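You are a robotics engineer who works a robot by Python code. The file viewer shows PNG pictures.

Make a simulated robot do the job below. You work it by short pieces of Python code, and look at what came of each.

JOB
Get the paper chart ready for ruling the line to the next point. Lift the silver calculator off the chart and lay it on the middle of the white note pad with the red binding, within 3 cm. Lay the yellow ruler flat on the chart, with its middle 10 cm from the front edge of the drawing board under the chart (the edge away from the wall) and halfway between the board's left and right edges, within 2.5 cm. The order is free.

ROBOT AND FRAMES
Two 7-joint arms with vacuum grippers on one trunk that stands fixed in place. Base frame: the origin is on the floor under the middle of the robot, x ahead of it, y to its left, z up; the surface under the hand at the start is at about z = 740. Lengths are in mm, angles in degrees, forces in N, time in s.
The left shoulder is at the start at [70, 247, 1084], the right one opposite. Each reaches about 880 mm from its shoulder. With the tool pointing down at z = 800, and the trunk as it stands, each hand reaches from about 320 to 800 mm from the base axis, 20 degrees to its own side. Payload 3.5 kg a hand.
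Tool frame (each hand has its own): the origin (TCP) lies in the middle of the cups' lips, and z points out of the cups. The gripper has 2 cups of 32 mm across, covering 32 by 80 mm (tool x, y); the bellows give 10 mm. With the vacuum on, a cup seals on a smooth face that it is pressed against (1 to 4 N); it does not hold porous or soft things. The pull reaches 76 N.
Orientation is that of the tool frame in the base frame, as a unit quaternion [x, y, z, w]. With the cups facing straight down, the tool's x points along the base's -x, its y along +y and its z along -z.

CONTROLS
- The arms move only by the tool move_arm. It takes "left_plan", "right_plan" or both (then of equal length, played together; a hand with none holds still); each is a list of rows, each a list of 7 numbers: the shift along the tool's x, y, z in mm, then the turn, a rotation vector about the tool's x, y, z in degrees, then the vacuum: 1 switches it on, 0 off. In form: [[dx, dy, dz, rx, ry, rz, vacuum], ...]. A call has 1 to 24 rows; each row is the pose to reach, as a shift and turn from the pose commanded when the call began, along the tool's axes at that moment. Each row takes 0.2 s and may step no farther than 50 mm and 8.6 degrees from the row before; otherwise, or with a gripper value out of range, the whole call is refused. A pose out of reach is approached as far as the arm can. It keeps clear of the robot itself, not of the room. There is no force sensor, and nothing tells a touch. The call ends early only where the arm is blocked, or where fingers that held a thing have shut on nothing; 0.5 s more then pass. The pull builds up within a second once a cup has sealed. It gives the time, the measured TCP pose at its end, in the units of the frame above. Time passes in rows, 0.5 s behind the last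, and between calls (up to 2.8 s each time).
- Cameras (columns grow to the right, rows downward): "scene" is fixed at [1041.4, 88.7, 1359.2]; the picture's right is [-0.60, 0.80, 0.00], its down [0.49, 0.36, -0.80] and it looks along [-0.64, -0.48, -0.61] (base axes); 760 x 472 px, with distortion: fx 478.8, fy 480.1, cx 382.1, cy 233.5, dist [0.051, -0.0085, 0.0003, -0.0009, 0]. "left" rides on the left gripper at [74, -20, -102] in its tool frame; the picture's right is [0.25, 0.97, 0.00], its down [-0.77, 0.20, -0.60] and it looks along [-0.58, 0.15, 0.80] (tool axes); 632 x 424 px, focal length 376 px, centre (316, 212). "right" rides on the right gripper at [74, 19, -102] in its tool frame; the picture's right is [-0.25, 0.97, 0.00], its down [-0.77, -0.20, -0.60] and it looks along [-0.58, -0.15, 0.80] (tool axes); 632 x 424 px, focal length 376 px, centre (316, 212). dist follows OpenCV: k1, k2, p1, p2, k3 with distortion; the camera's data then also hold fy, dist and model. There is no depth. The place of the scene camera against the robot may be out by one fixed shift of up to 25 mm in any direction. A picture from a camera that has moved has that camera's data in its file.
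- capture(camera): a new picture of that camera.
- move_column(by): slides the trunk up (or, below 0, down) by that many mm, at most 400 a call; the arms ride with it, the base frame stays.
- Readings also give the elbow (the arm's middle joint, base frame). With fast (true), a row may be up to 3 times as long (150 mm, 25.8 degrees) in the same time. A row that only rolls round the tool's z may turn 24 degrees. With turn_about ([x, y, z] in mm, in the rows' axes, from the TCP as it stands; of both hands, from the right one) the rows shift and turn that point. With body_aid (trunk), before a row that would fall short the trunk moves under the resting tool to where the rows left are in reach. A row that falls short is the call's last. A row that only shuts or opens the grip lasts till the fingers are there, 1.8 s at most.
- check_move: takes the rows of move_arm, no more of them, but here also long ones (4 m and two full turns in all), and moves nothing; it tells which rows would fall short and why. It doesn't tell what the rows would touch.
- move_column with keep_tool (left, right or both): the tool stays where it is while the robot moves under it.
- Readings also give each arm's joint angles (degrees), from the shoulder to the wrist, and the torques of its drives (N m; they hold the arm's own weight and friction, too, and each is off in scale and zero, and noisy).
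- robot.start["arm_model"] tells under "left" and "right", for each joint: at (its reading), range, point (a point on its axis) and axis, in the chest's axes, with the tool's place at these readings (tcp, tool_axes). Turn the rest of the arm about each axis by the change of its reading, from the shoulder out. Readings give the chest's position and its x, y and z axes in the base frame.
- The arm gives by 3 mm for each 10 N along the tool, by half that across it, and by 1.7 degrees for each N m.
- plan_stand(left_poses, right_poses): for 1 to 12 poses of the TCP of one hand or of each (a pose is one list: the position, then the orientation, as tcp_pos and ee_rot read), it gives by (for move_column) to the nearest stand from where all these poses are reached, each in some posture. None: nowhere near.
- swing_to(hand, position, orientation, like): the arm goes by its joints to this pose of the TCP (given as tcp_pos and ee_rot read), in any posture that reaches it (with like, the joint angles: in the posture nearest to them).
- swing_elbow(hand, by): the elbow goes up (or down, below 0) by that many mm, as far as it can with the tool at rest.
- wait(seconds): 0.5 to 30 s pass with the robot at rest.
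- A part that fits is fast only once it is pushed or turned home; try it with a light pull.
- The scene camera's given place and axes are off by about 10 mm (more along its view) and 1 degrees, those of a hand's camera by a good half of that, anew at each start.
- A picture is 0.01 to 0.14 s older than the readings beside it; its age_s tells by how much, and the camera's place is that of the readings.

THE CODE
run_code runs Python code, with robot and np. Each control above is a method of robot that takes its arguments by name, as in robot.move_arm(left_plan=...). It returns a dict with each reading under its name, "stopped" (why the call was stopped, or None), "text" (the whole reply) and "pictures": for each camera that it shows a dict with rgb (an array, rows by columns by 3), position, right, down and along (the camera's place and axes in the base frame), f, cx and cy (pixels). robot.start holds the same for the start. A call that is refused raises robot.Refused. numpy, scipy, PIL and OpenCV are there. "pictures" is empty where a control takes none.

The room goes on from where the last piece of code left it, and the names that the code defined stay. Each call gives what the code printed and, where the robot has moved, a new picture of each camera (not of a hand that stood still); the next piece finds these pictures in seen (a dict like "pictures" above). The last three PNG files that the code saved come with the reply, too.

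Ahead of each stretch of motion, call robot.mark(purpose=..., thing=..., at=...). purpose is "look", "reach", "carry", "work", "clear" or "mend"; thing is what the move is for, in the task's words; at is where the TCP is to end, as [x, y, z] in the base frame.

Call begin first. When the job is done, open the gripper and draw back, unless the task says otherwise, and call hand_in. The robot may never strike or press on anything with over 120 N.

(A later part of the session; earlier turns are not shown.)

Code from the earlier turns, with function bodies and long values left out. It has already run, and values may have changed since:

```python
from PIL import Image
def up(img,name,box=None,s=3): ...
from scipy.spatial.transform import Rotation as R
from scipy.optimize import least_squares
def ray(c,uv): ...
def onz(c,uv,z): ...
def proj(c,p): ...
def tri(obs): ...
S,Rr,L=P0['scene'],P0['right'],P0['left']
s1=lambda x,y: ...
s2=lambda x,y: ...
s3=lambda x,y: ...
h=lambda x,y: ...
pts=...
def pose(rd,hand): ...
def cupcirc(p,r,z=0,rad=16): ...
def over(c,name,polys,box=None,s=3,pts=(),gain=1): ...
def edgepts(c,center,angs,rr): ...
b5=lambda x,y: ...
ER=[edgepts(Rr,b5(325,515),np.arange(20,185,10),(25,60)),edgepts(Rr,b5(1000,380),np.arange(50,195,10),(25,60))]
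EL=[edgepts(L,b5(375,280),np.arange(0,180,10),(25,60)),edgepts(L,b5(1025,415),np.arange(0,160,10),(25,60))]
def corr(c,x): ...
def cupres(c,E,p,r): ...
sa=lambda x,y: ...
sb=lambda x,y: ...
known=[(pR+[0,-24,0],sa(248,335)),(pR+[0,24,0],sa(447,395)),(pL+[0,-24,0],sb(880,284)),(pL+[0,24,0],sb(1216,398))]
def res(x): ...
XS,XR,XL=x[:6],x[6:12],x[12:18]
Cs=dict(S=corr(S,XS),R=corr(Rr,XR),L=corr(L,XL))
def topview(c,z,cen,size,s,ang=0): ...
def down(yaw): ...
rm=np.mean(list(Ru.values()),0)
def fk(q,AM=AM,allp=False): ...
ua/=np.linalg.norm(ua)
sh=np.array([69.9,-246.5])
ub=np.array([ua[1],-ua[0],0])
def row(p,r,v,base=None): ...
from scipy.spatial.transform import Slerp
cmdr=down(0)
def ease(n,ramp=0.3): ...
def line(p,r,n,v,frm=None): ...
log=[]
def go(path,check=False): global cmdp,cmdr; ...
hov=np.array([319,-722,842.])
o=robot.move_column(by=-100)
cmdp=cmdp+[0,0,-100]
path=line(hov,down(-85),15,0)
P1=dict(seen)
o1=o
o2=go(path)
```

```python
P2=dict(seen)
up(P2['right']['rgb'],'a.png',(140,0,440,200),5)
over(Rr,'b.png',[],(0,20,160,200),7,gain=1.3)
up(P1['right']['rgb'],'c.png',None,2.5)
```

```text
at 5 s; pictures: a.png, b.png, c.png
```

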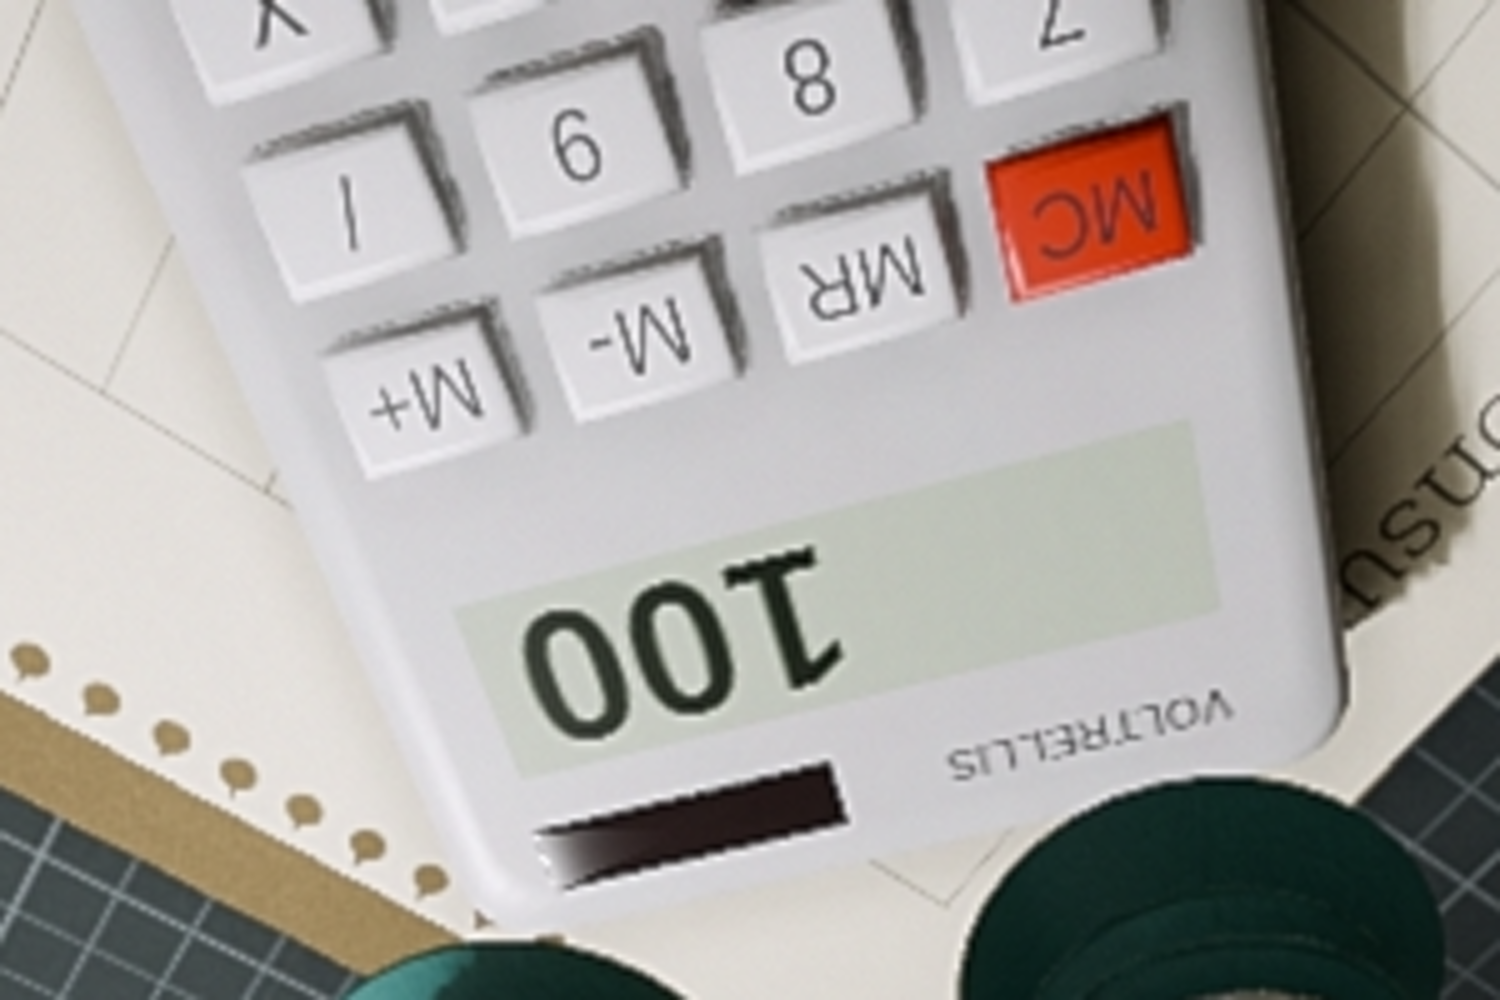

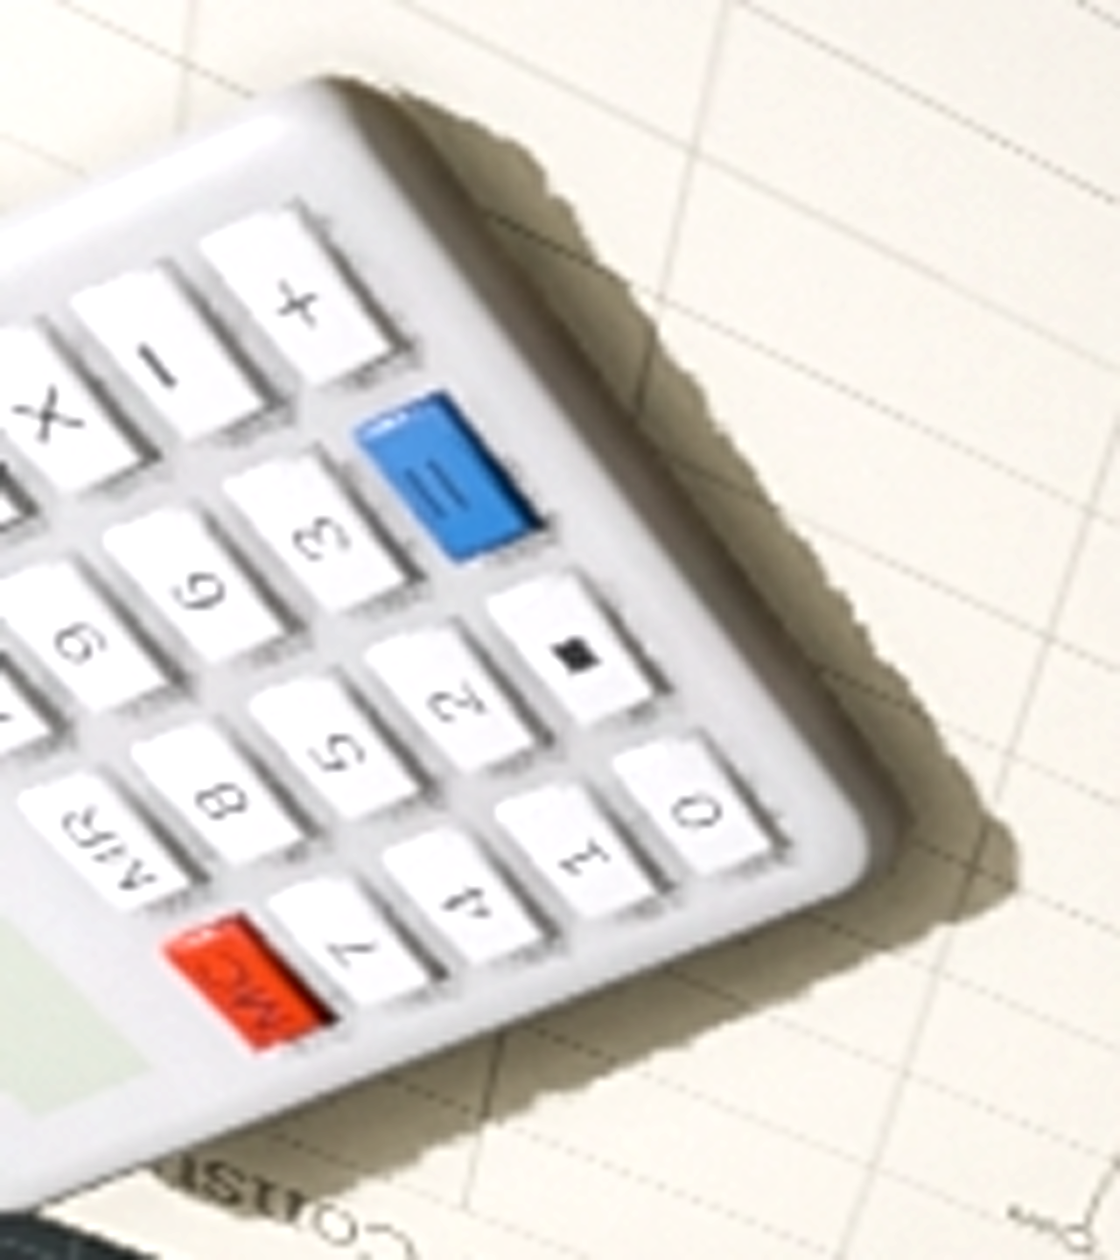

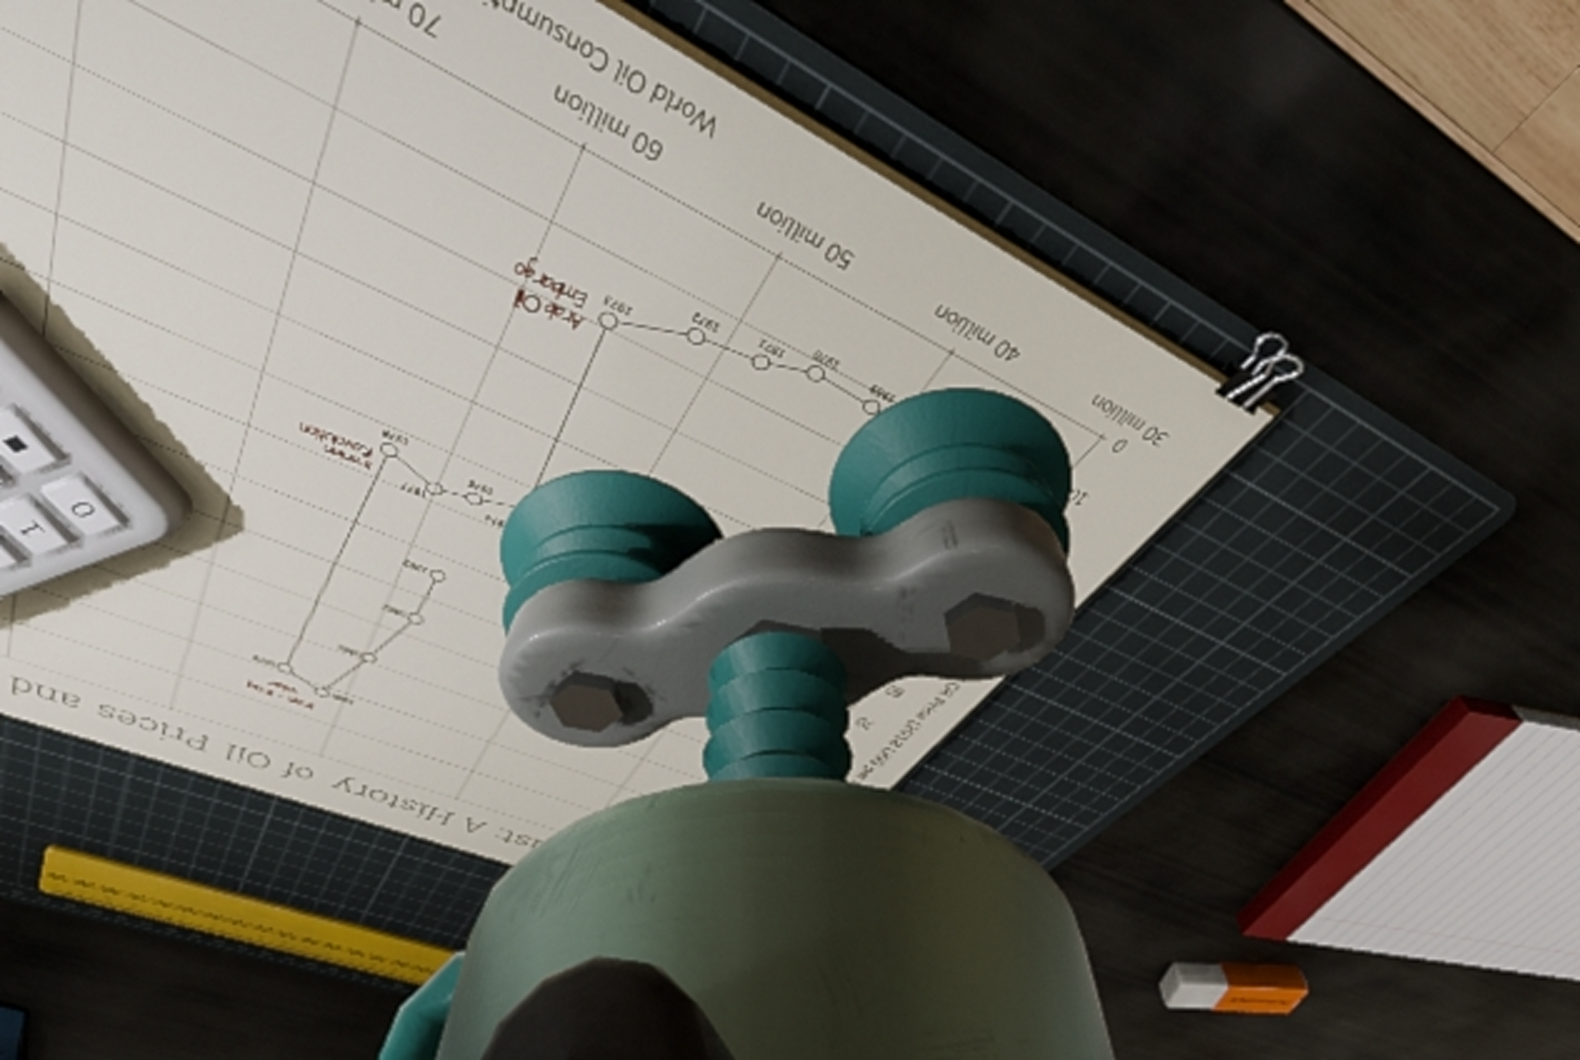

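```python
np.set_printoptions(precision=2)
for rd,c in((robot.start,Rr),(o1,P1['right']),(o2,P2['right'])):
    p,r=pose(rd,'right');t,rr=fk(rd['right_joint angles'])
    print(r.inv().apply(c['position']-p),r.inv().apply(c['along'])*100,r.inv().apply(c['right'])*100,p,t,rd['chest position'])
for rd,c in((robot.start,L),(o1,P1['left'])):
    p,r=pose(rd,'left');print(r.inv().apply(c['position']-p))
a5=lambda x,y:(140+x/5,y/5); b7=lambda x,y:(x/7,20+y/7)
V=dict(S=('S',S),R=('R',Rr),L=('L',L),R1=('R',P1['right']),L1=('L',P1['left']),R2=('R',P2['right']))
pts['k8']=dict(R=b7(221,801),R2=a5(811,78));pts['k9']=dict(R=b7(80,643),R2=a5(578,146));pts['k7']=dict(R=b7(333,946),R2=a5(1040,50))
pts['kMR']=dict(R=b7(106,850),R2=a5(865,278));pts['red']=dict(S=s1(385,303),R=b7(240,990),R2=a5(1096,215))
pts['d1']=dict(R=b7(150,1069),R2=a5(1190,420));pts['d2']=dict(R=b7(40,1116),R2=a5(1220,607))
pts['kdot']=dict(R=b7(575,656),R1=h(16,443));pts['k0']=dict(R=b7(697,811),R1=h(83,510));pts['k1']=dict(R=b7(583,858),R1=h(33,536))
for k,uv in dict(c1973=(608,321),c1980=(285,667),c1981=(322,691),c1982=(369,657),c1983=(415,618),c1984=(437,576),org=(1104,436),rulRF=(48,845),rulRB=(38,886),brdFL=(1281,413),padTL=(1238,921),padTR=(1459,697),padWR=(1521,719),padWL=(1287,939)).items(): pts[k]['R1']=h(*uv)
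pts['c1979']=dict(R=h(479,298),R1=h(389,450));pts['c1972']=dict(R=h(716,202),R1=h(696,336));pts['c1970']=dict(R=h(807,233),R1=h(816,373))
pts['t60']=dict(R=h(636,55),R1=h(583,147))
pts['g1']=dict(R=b7(503,1019),R2=a5(1408,105))
chartpts=['c1973','c1980','c1981','c1982','c1983','c1984','org','c1979','c1972','c1970','t60','brdFL']
del pts['c1973']['S']
use=['padTL','padTR','padWL','padWR','padBL','matFL','rulRF','rulRB','red','blue','pencil','k8','k9','k7','kMR','d1','d2','kdot','k0','k1']+chartpts
def toolcam(c,rd,hand,pos):
    p,r=pose(rd,hand);d=dict(c)
    for k in('right','down','along'):d[k]=r.inv().apply(c[k])
    d['position']=np.array(pos,float);return d
TR=toolcam(Rr,robot.start,'right',[74,19.3,-102]);TL=toolcam(L,robot.start,'left',[74,-19.6,-102])
extra=lambda Pd:[]
def BA(verbose=True):
    global XS,XR,XL,Cs,PD
    vs=[k for k in V if k!='S'];nv=len(vs)
    def cams(x):
        X=dict(S=x[:6],R=x[6:12],L=x[12:18]);Cs={'S':corr(S,X['S'])}
        for i,k in enumerate(vs):Cs[k]=corr(V[k][1],X[V[k][0]]+x[18+6*i:24+6*i])
        return Cs
    def res(x):
        Cs=cams(x);Pd=dict(zip(use,x[18+6*nv:].reshape(-1,3)))
        r=[x[:3]/15,x[3:6]/0.8,x[6:9]/5,x[9:12]/0.6,x[12:15]/5,x[15:18]/0.6,(x[18:18+6*nv].reshape(-1,6)/[.7,.7,.7,.1,.1,.1]).ravel()]
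        for k,p in Pd.items():
            for a,uv in pts[k].items(): r.append((proj(Cs[a],p)-uv)/(0.8 if (a=='S' or k[:3] in('rul','mat','pad','pen','brd')) else 0.4))
        for p,uv in known: r.append((proj(Cs['S'],p)-uv)/0.8)
        r.append(cupres(corr(TR,x[6:12]),ER,np.zeros(3),R.identity())/0.7);r.append(cupres(corr(TL,x[12:18]),EL,np.zeros(3),R.identity())/0.7)
        z=np.array([Pd[k][2] for k in use[:5]]);r.append((z-z.mean())/0.5)
        z=np.array([Pd[k][2] for k in chartpts]);r.append((z-z.mean())/0.2)
        r.append([(Pd['rulRF'][2]-Pd['rulRB'][2])/1]);r.append(extra(Pd))
        return np.concatenate(r)
    x0=np.r_[XS,XR,XL,np.zeros(6*nv)];c0=cams(x0)
    x0=np.r_[x0,np.concatenate([tri([(c0[a],b) for a,b in pts[k].items()])[0] for k in use])]
    sol=least_squares(res,x0,loss='soft_l1');x=sol.x
    sd=np.sqrt(np.diag(np.linalg.inv(sol.jac.T@sol.jac)))
    XS,XR,XL=x[:6],x[6:12],x[12:18];Cs=cams(x);PD=dict(zip(use,x[18+6*nv:].reshape(-1,3)))
    print(sol.cost,len(sol.fun),np.abs(sol.fun).max());print(x[:18+6*nv].reshape(-1,6))
    if verbose:
        for k,s in zip(use,sd[18+6*nv:].reshape(-1,3)):print(k,PD[k],s)
BA()
print(tri([(Cs[a],b) for a,b in pts['g1'].items()]))
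```

```text
[  72.84   18.95 -103.7 ] [-58.4  -15.08  79.76] [-25.07  96.81  -0.06] [ 321.8 -427.4  957.5] [ 321.99 -427.31 -126.1 ] [-0.5, -1.2, 1083.2]
[  72.54   19.15 -103.8 ] [-58.47 -15.16  79.69] [-25.19  96.78  -0.07] [ 322.  -427.9  858.5] [ 322.39 -427.76 -124.69] [-0.8, -1.8, 983.9]
[  73.18   19.06 -103.18] [-58.59 -15.24  79.6 ] [-25.3   96.75  -0.09] [ 319.6 -721.8  842.3] [ 318.48 -722.39 -141.44] [-0.7, -2.0, 984.1]
[  74.3  -19.8 -100.8]
[  73.8  -17.6 -100.5]
39.34671591457938 302 3.8074100342186057
[[11.46  6.94  1.55  0.23  0.97  0.93]
 [ 1.14 -1.03 -3.6  -0.38  0.18  0.27]
 [-1.9   8.16 -8.4   0.63  0.01  0.32]
 [ 0.35  0.25  0.57  0.01 -0.01  0.01]
 [-0.12 -0.14 -0.11  0.02 -0.01  0.01]
 [-0.03 -0.41 -0.87 -0.01  0.03 -0.01]
 [-0.    0.    0.   -0.   -0.    0.  ]
 [ 0.03  0.08 -0.02 -0.    0.    0.  ]]
padTL [ 672.65 -314.5   746.26] [2.51 1.52 1.73]
padTR [ 542.59 -243.54  745.87] [1.98 1.25 1.63]
padWL [ 684.19 -294.6   746.98] [2.52 1.5  1.79]
padWR [ 553.8  -223.57  746.67] [2.04 1.25 1.63]
padBL [ 774.61 -128.82  746.59] [3.26 1.62 1.79]
matFL [ 457.92 -238.85  741.15] [1.91 1.26 1.69]
rulRF [ 484.99 -769.61  745.22] [1.47 2.42 2.03]
rulRB [ 508.94 -794.8   745.17] [1.59 2.6  2.05]
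red [ 346.61 -690.06  767.95] [0.77 1.15 2.07]
blue [ 297.56 -627.96  761.8 ] [0.84 2.37 3.09]
pencil [755.29 -80.76 741.14] [3.27 1.59 2.27]
k8 [ 323.57 -674.97  767.24] [0.69 1.01 1.84]
k9 [ 302.29 -676.8   767.25] [0.69 0.99 1.8 ]
k7 [ 343.56 -676.4   765.73] [0.77 1.09 2.48]
kMR [ 325.31 -691.67  768.7 ] [0.71 1.13 2.01]
d1 [ 353.72 -710.09  767.46] [0.84 1.4  2.35]
d2 [ 355.72 -730.04  766.68] [0.92 1.77 2.71]
kdot [ 319.03 -624.28  764.25] [0.94 2.08 2.33]
k0 [ 340.18 -621.21  765.58] [1.01 1.91 2.17]
k1 [ 341.73 -635.23  769.66] [2.18 4.98 4.52]
c1973 [ 332.03 -474.06  749.71] [0.86 0.75 1.42]
c1980 [ 418.18 -619.4   749.71] [1.07 1.4  1.42]
c1981 [ 431.3  -614.21  749.67] [1.13 1.41 1.42]
c1982 [ 421.01 -590.93  749.71] [1.08 1.27 1.42]
c1983 [ 409.42 -568.35  749.72] [1.04 1.15 1.42]
c1984 [ 395.71 -553.6   749.72] [0.99 1.06 1.42]
org [ 397.68 -357.92  749.71] [1.34 0.83 1.41]
c1979 [ 351.94 -545.1   749.7 ] [0.83 0.97 1.42]
c1972 [ 341.36 -454.49  749.72] [0.92 0.72 1.42]
c1970 [ 359.13 -428.03  749.71] [1.03 0.72 1.42]
t60 [ 292.31 -464.35  749.69] [0.83 0.73 1.42]
brdFL [ 402.35 -312.32  749.7 ] [1.53 1.05 1.41]
(array([ 378.96, -695.88,  726.67]), [4.7, 4.7])
at 5 s; pictures: none, as the robot has not moved
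```

```python
g2={(0,3):(368,478),(0,2):(578,421),(0,1):(792,362),(0,0):(1013,302),(1,3):(295,303),(1,2):(512,238),(1,1):(738,172),(1,0):(972,104),(2,3):(213,105),(2,2):(440,33)}
g0={(4,3):(200,243),(3,3):(70,297),(4,2):(355,432),(3,2):(222,478),(2,2):(103,525),(4,1):(485,597),(3,1):(363,650),(2,1):(247,700),(1,1):(132,745),(0,1):(18,797),(4,0):(612,757),(3,0):(493,805),(2,0):(382,853),(1,0):(268,897),(0,0):(164,943)}
def gr(x,which='02'):
    r=R.from_euler('ZYX',[x[3],-x[4],x[7]],degrees=True);out=[]
    for g,c,f,w in((g2,Cs['R2'],a5,'2'),(g0,Cs['R'],b7,'0')):
        if w in which:
            for (i,j),uv in g.items(): out.append(proj(c,x[:3]+r.apply([-i*x[5],-j*x[6],0]))-f(*uv))
    if which!='02': out.append([x[2]-768,x[7]*3])
    return np.concatenate(out)
for w in('02','0','2'):
    s=least_squares(gr,[338,-697,768,-85,3,17,21,0],args=(w,));print(w,s.x,s.cost)
for pit in(0,2,4,6):
    n=R.from_euler('ZY',[-85,-pit],degrees=True).apply([0,0,1]);p0=np.array([319,-722,766.5])
    def onp(c,uv,p0=p0,n=n):
        o,d=ray(c,uv);return o+d*((p0-o)@n)/(d@n)
    D=[onp(Cs['R2'],a5(*u)) for u in[(1190,420),(1220,607),(524,778),(454,604)]]
    print(pit,[round(np.linalg.norm(D[i]-D[(i+1)%4]),2) for i in range(4)],np.mean(D,0),np.degrees(np.arctan2(*(D[0]-D[3])[1::-1])))
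Image.fromarray(topview(Cs['R2'],766.5,(319,-722),(140,110),8,-85)).save('a.png')
Image.fromarray(np.hstack([topview(Cs[k],762,(316,-680),(140,190),5,-85) for k in('R','S')])).save('b.png')
```

```text
02 [ 338.4  -696.57  766.5   -84.74    2.75   17.03   21.5    -0.12] 3.382435194285358
0 [ 337.8  -695.25  768.    -84.92    3.56   16.77   21.42   -0.05] 2.6032775205031435
2 [ 338.53 -696.17  768.    -84.78    2.75   16.92   21.4    -0.01] 0.209933996434275
0 [np.float64(19.82), np.float64(76.22), np.float64(20.69), np.float64(75.84)] [ 316.9  -723.55  766.5 ] 4.595952773944632
2 [np.float64(19.54), np.float64(76.05), np.float64(20.39), np.float64(75.97)] [ 316.9  -723.51  766.55] 4.601067681590684
4 [np.float64(19.29), np.float64(75.89), np.float64(20.13), np.float64(76.1)] [ 316.91 -723.47  766.59] 4.60606673424966
6 [np.float64(19.07), np.float64(75.73), np.float64(19.9), np.float64(76.22)] [ 316.91 -723.44  766.63] 4.610965623833914
at 5 s; pictures: a.png, b.png
```

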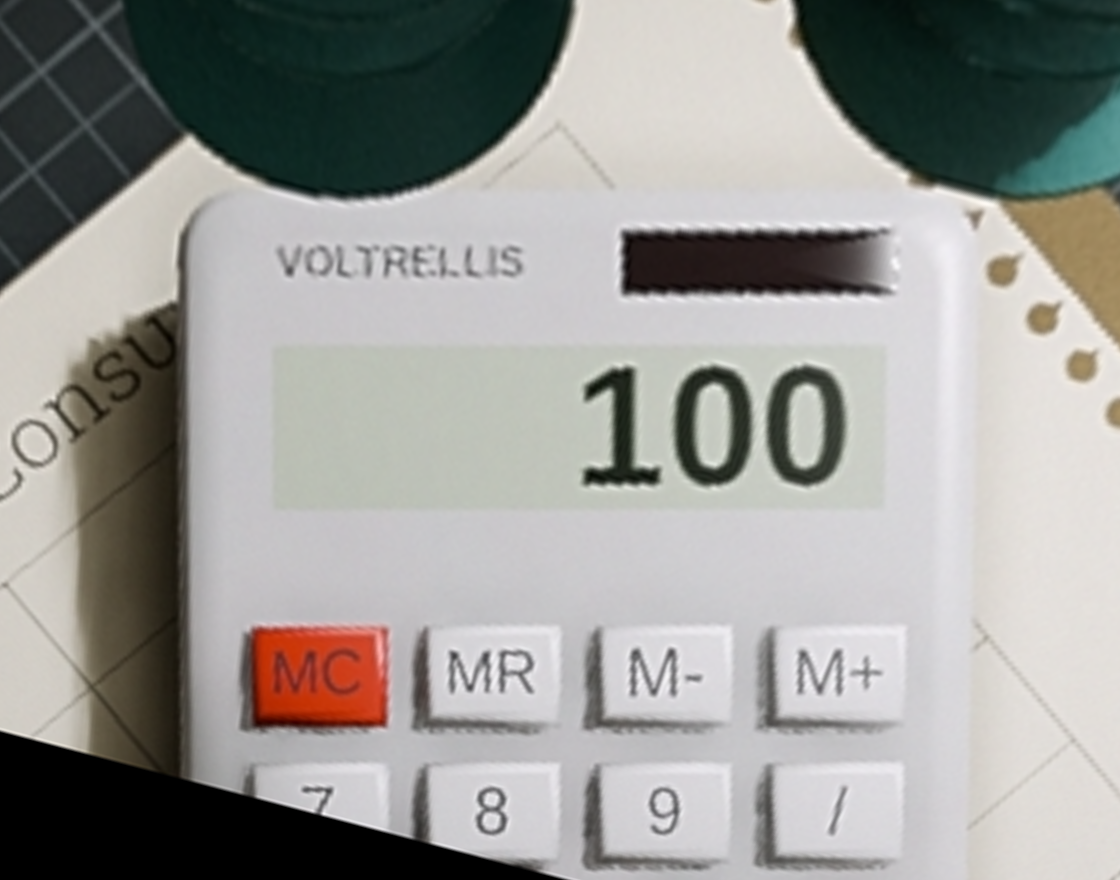

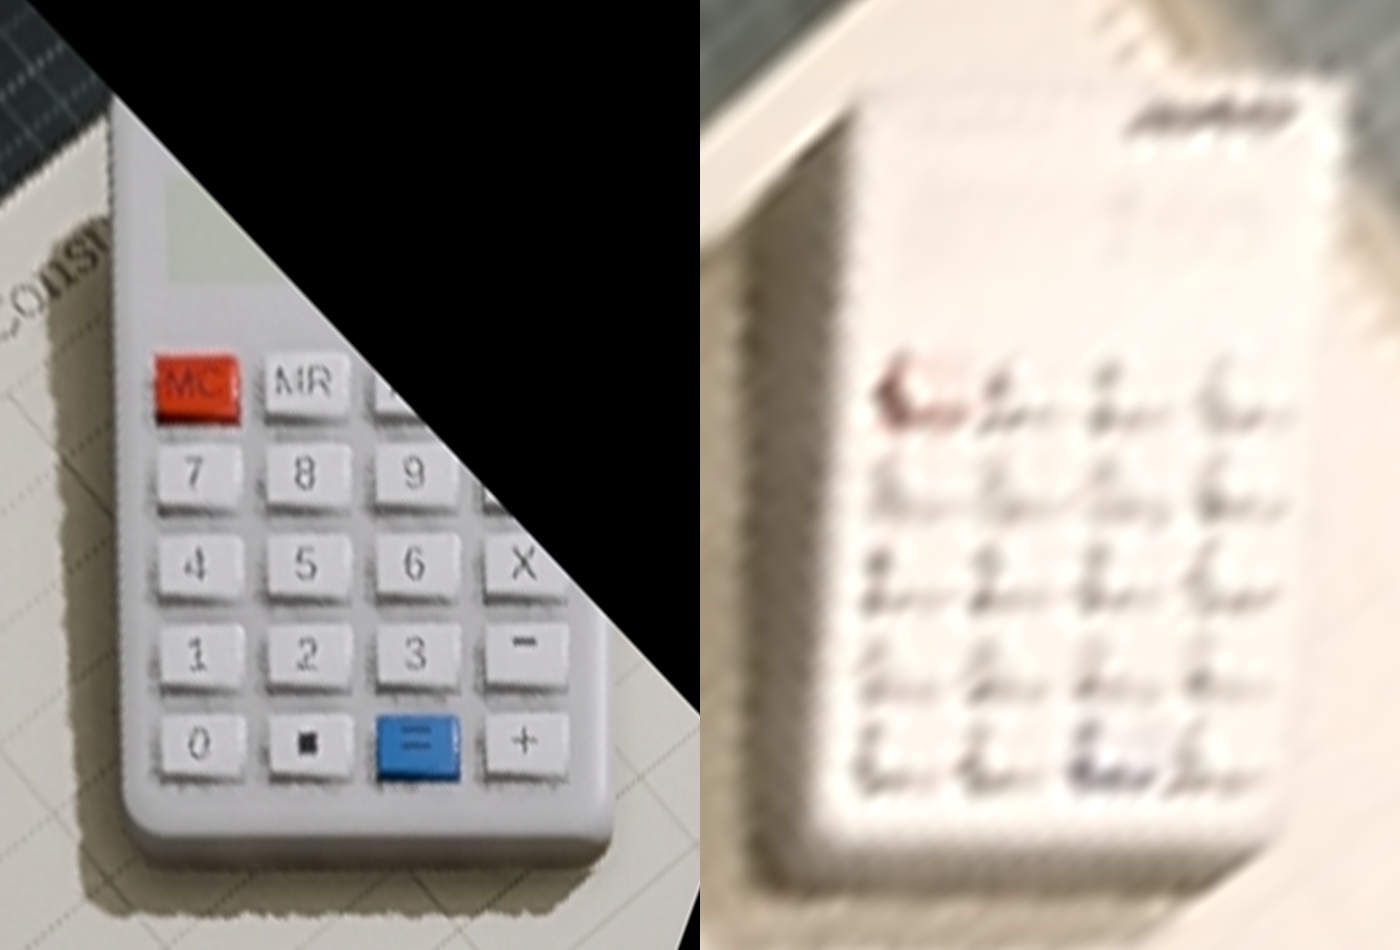

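```python
np.set_printoptions(precision=1)
def tilt(yaw,pit): return R.from_euler('ZY',[yaw,-pit],degrees=True)*R.from_quat([0,1,0,0])
gp=np.array([316.9,-722.3,761.5]);gr_=tilt(-85,2.8)
robot.mark(purpose='reach',thing='silver calculator',at=list(gp))
nz=-gr_.apply([0,0,1])
path=[(np.array([318.5,-721.5,832]),tilt(-85,0.7),0),(np.array([317.4,-720.8,810]),tilt(-85,1.9),0),(gp+nz*27,gr_,0),(gp+nz*13,gr_,0),(gp+nz*5,gr_,0),(gp,gr_,1)]
o3=go(path)
```

```text
t: 6.8
left_tcp_pos: [455.6, -48.4, 881.6]
left_ee_rot: [0.0, 1.0, 0.0, 0.0]
left_joint angles: [135.5, -4.9, 61.4, 96.0, 51.9, -41.8, 13.6]
left_joint torques: [15.02, 5.39, 5.07, -3.82, -0.09, -0.23, -0.16]
left_elbow: [328.2, 189.9, 1226.9]
right_tcp_pos: [316.8, -721.4, 763.9]
right_ee_rot: [0.674, 0.738, -0.016, 0.017]
right_joint angles: [148.2, 40.8, -52.8, 90.8, -4.9, -36.9, 25.3]
right_joint torques: [-9.55, 13.48, 0.48, 11.7, 0.02, -0.19, -0.22]
right_elbow: [218.9, -496.8, 1192.3]
right joints allow a turn about the tool's z of: [170.0, -230.0]
trunk travel left (down, up): [-480.0, 360.0]
chest position: [0.1, 1.5, 985.1]
chest axes: [[1.0, 0.0, 0.0001], [0.0, 1.0, -0.0006], [-0.0001, 0.0006, 1.0]]
stopped None cmd [ 316.9 -722.3  761.5] rot err [0.1 0.1 0.2]
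at 7 s; pictures: scene, right
```

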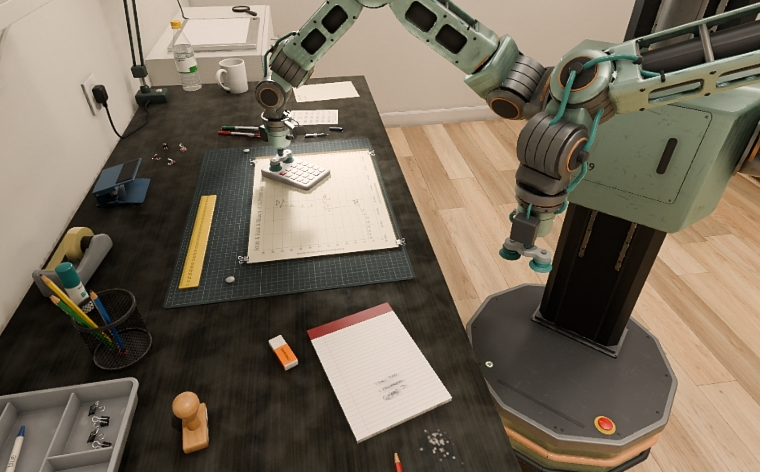

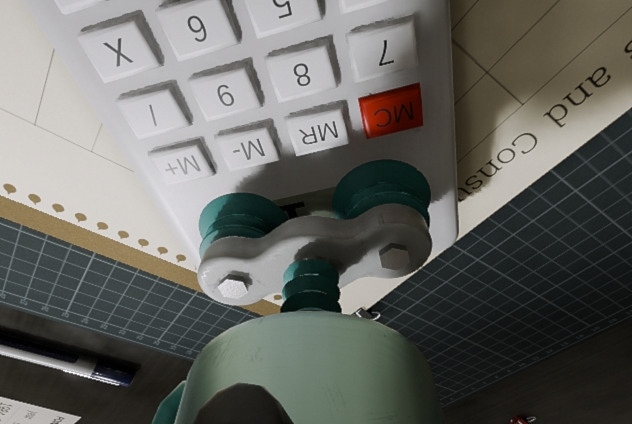

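```python
P3=dict(seen)
def force(rd,ref):
    q=np.array(rd['right_joint angles']);J=[]
    t0,r0=fk(q)
    for i in range(7):
        d=q.copy();d[i]+=0.1;J.append((fk(d)[0]-t0)/np.radians(0.1)/1000)
    dt=np.array(rd['right_joint torques'])-np.array(ref['right_joint torques'])
    return np.linalg.lstsq(np.array(J),dt,rcond=None)[:2]
print(force(o3,o2),fk(o3['right_joint angles'])[0]+[0,0,984])
c3=corr(P3['right'],XR);print(P3['right']['position'],P2['right']['position'])
p,r=pose(o3,'right')
xg=[338.4,-696.57,766.5];rg=R.from_euler('ZY',[-84.74,-2.75],degrees=True)
over(c3,'a.png',cupcirc(p,r),None,2.5,pts=[xg+rg.apply([-i*17.03,-j*21.5,0]) for i in range(3) for j in range(4)])
Image.fromarray(np.hstack([topview(c,748.5,(319,-722),(240,240),3,-85) for c in(Cs['R2'],c3)])).save('b.png')
```

```text
(array([ -0.7,  -2.4, -72.5]), array([0.6])) [ 317.3 -722.7  763. ]
[ 330.  -642.9  862. ] [ 332.1 -647.8  945.9]
at 7 s; pictures: a.png, b.png
```

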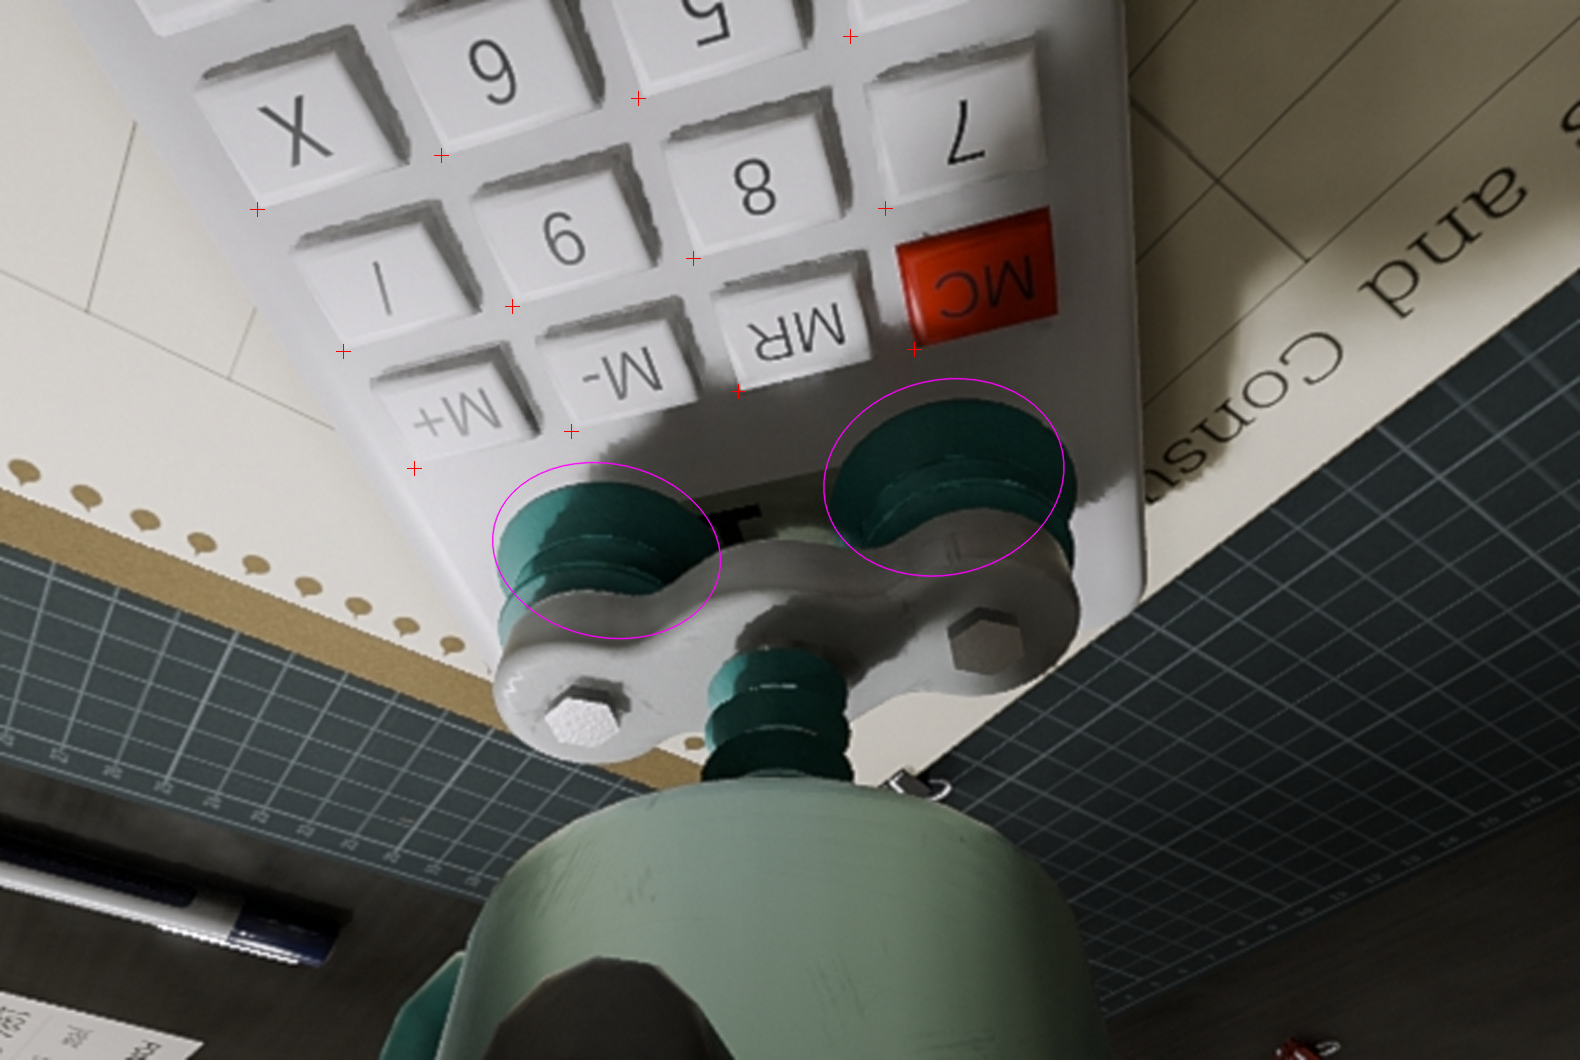

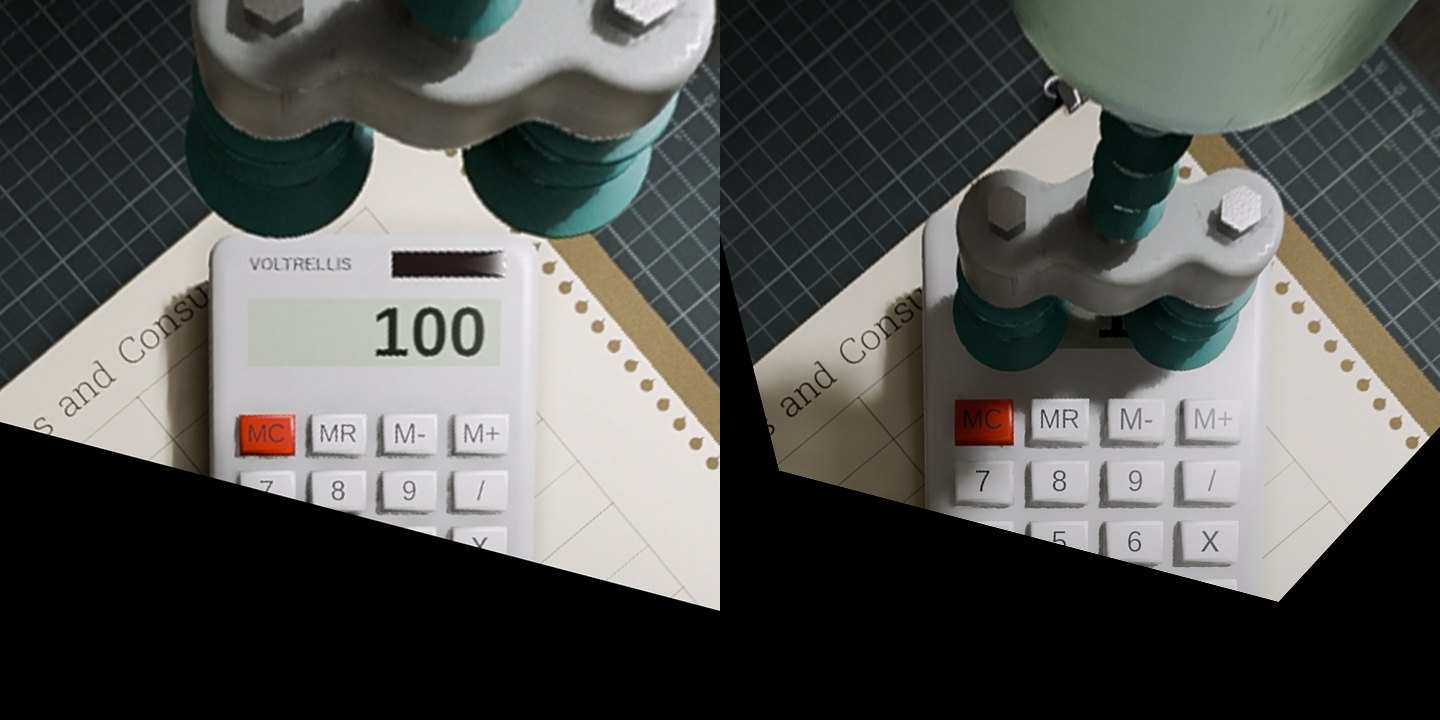

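```python
Sc=Cs['S']
Pa={k:onz(Sc,pts[k]['S'],746) for k in ['padTL','padTR','padBL','padBR']};pc=np.mean(list(Pa.values()),0)
pu=Pa['padTL']+Pa['padTR']-Pa['padBL']-Pa['padBR'];pu/=np.linalg.norm(pu);pyaw=np.degrees(np.arctan2(pu[1],pu[0]))
tp=pc+pu*41;tp[2]=762;print(pc,pyaw,tp)
robot.mark(purpose='carry',thing='silver calculator',at=[float(a) for a in tp])
path=[(gp+[0,0,4],gr_,1),(gp+[0,0,14],gr_,1),(gp+[1,2,30],gr_,1),(gp+[4,6,45],gr_,1),(gp+[7,11,53],gr_,1)]
o4=go(path);print(force(o4,o2))
```

```text
[ 658.1 -186.4  746. ] -118.87078912400797 [ 638.3 -222.3  762. ]
t: 8.4
left_tcp_pos: [455.7, -48.9, 881.6]
left_ee_rot: [0.0, 1.0, 0.0, 0.0]
left_joint angles: [135.6, -4.9, 61.4, 96.0, 51.9, -41.8, 13.6]
left_joint torques: [15.16, 5.93, 5.77, -3.84, -0.07, -0.17, -0.03]
left_elbow: [328.2, 189.9, 1226.9]
right_tcp_pos: [323.7, -710.8, 815.0]
right_ee_rot: [0.675, 0.738, -0.016, 0.017]
right_joint angles: [152.9, 35.2, -54.7, 92.9, -4.4, -41.4, 26.2]
right_joint torques: [-9.98, 13.23, 0.25, 11.2, 0.12, -0.01, -0.21]
right_elbow: [210.7, -475.8, 1220.0]
right joints allow a turn about the tool's z of: [160.0, -230.0]
trunk travel left (down, up): [-480.0, 360.0]
chest position: [1.2, 0.1, 984.1]
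chest axes: [[1.0, 0.0, -0.0001], [0.0, 1.0, 0.0], [0.0001, 0.0, 1.0]]
stopped None cmd [ 323.9 -711.3  814.5] rot err [0.1 0.  0.1]
(array([  0.8,  -5.5, -71.6]), array([1.5]))
at 8 s; pictures: scene, right
```

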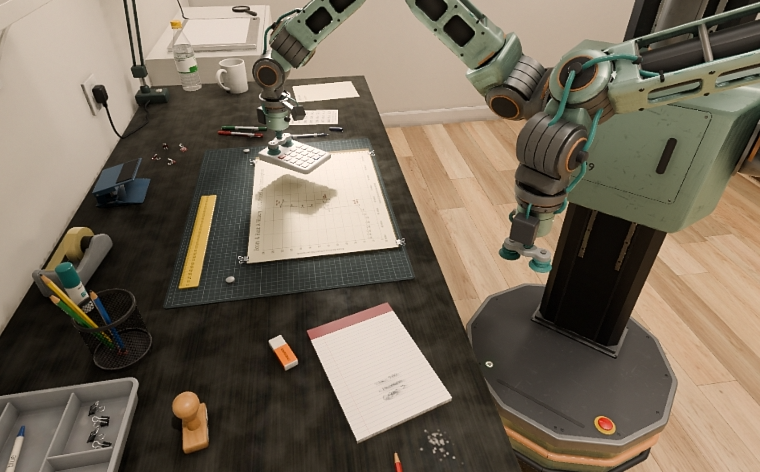

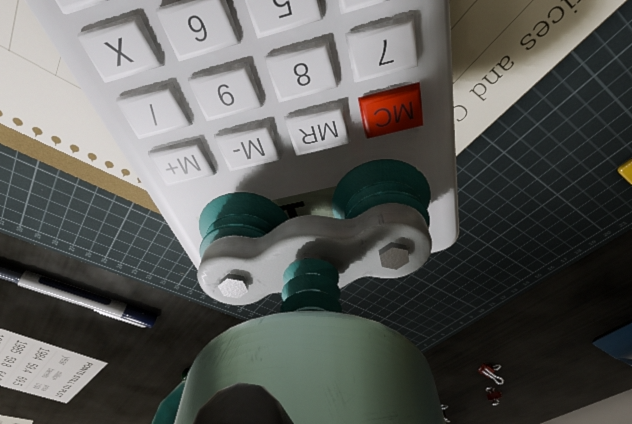

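```python
def arc(p,r,nh,zs,v,ramp=0.28):
    # horizontal move and turn in nh rows, heights given per row
    sl=Slerp([0,1],R.concatenate([cmdr,r]));e=np.r_[ease(nh,ramp),np.ones(len(zs)-nh)]
    return [(np.r_[(cmdp+(np.array(p)-cmdp)*s)[:2],z],sl(min(s,1)),v) for s,z in zip(e,zs)]
tr=tilt(pyaw,2.8)
zs=[817,821,824,826,827,827,827,827,827,827,826,824,821,817,811,803,794,784,774,767,763.5,762]
path=arc(tp,tr,18,zs,1)
go(path,True)
```

```text
max step 44.947626931462544 2.6134868151240807
every row is in reach
at 8 s; pictures: scene
```

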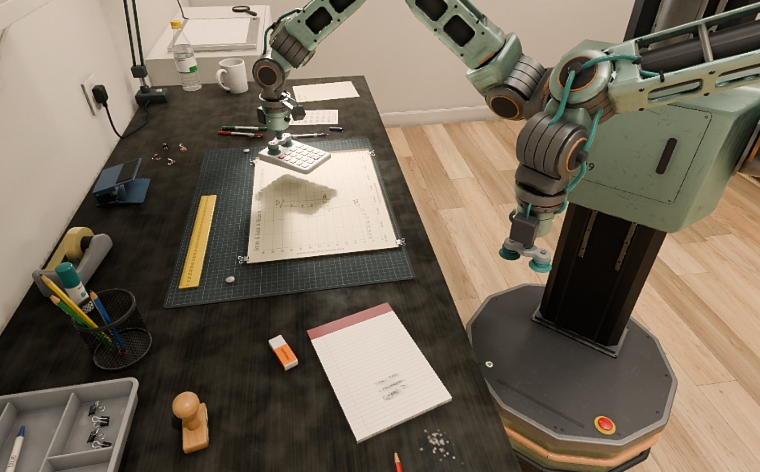

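```python
robot.mark(purpose='carry',thing='silver calculator',at=[float(a) for a in tp])
o5=go(path)
```

```text
t: 12.9
left_tcp_pos: [455.2, -48.8, 881.9]
left_ee_rot: [0.0, 1.0, 0.0, 0.001]
left_joint angles: [135.5, -4.9, 61.4, 96.0, 51.9, -41.8, 13.6]
left_joint torques: [15.39, 5.03, 4.95, -4.22, -0.14, -0.06, -0.04]
left_elbow: [328.2, 189.9, 1226.9]
right_tcp_pos: [639.6, -221.5, 765.0]
right_ee_rot: [0.859, 0.511, -0.018, 0.011]
right_joint angles: [124.2, 0.5, 9.2, 78.0, 14.8, -47.1, 112.6]
right_joint torques: [-24.38, -0.11, -3.1, 14.43, 0.15, 0.01, -0.23]
right_elbow: [381.0, -245.6, 1157.3]
right joints allow a turn about the tool's z of: [100.0, -220.0]
trunk travel left (down, up): [-480.0, 360.0]
chest position: [-0.5, 0.1, 983.9]
chest axes: [[1.0, -0.0001, 0.0006], [0.0001, 1.0, -0.0002], [-0.0006, 0.0002, 1.0]]
stopped None cmd [ 638.3 -222.3  762. ] rot err [ 0.3 -0.2  0.4]
at 13 s; pictures: scene, right
```

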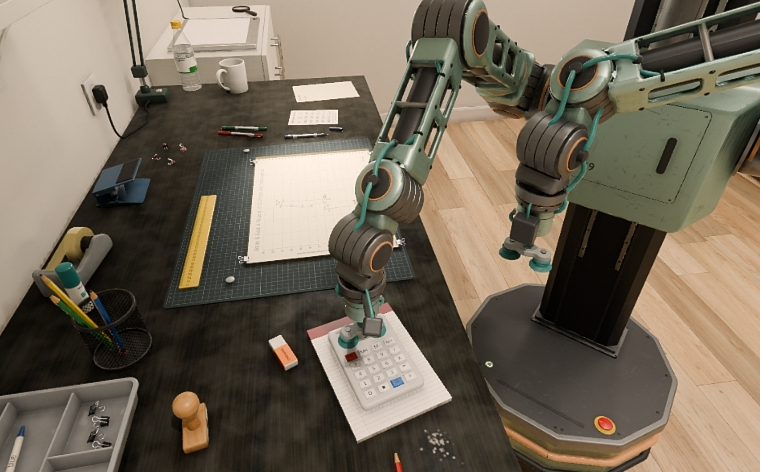

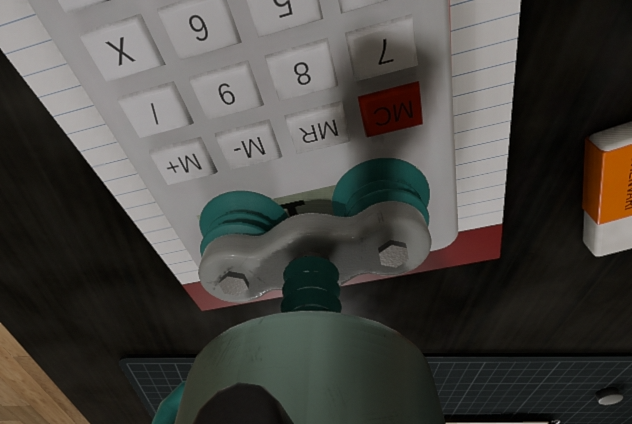

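```python
P5=dict(seen);print(fk(o5['right_joint angles'])[0]+[0,0,984],P5['right']['position'],P3['right']['position'])
oc=robot.capture(camera='right');print(oc['text'])
over(P5['right'],'a.png',[],None,2.5,gain=1.4)
up(P5['scene']['rgb'],'b.png',(255,290,470,455),6)
```

```text
[ 638.6 -221.9  764. ] [ 693.9 -162.9  863.6] [ 330.  -642.9  862. ]
taken
at 13 s; pictures: a.png, b.png
```

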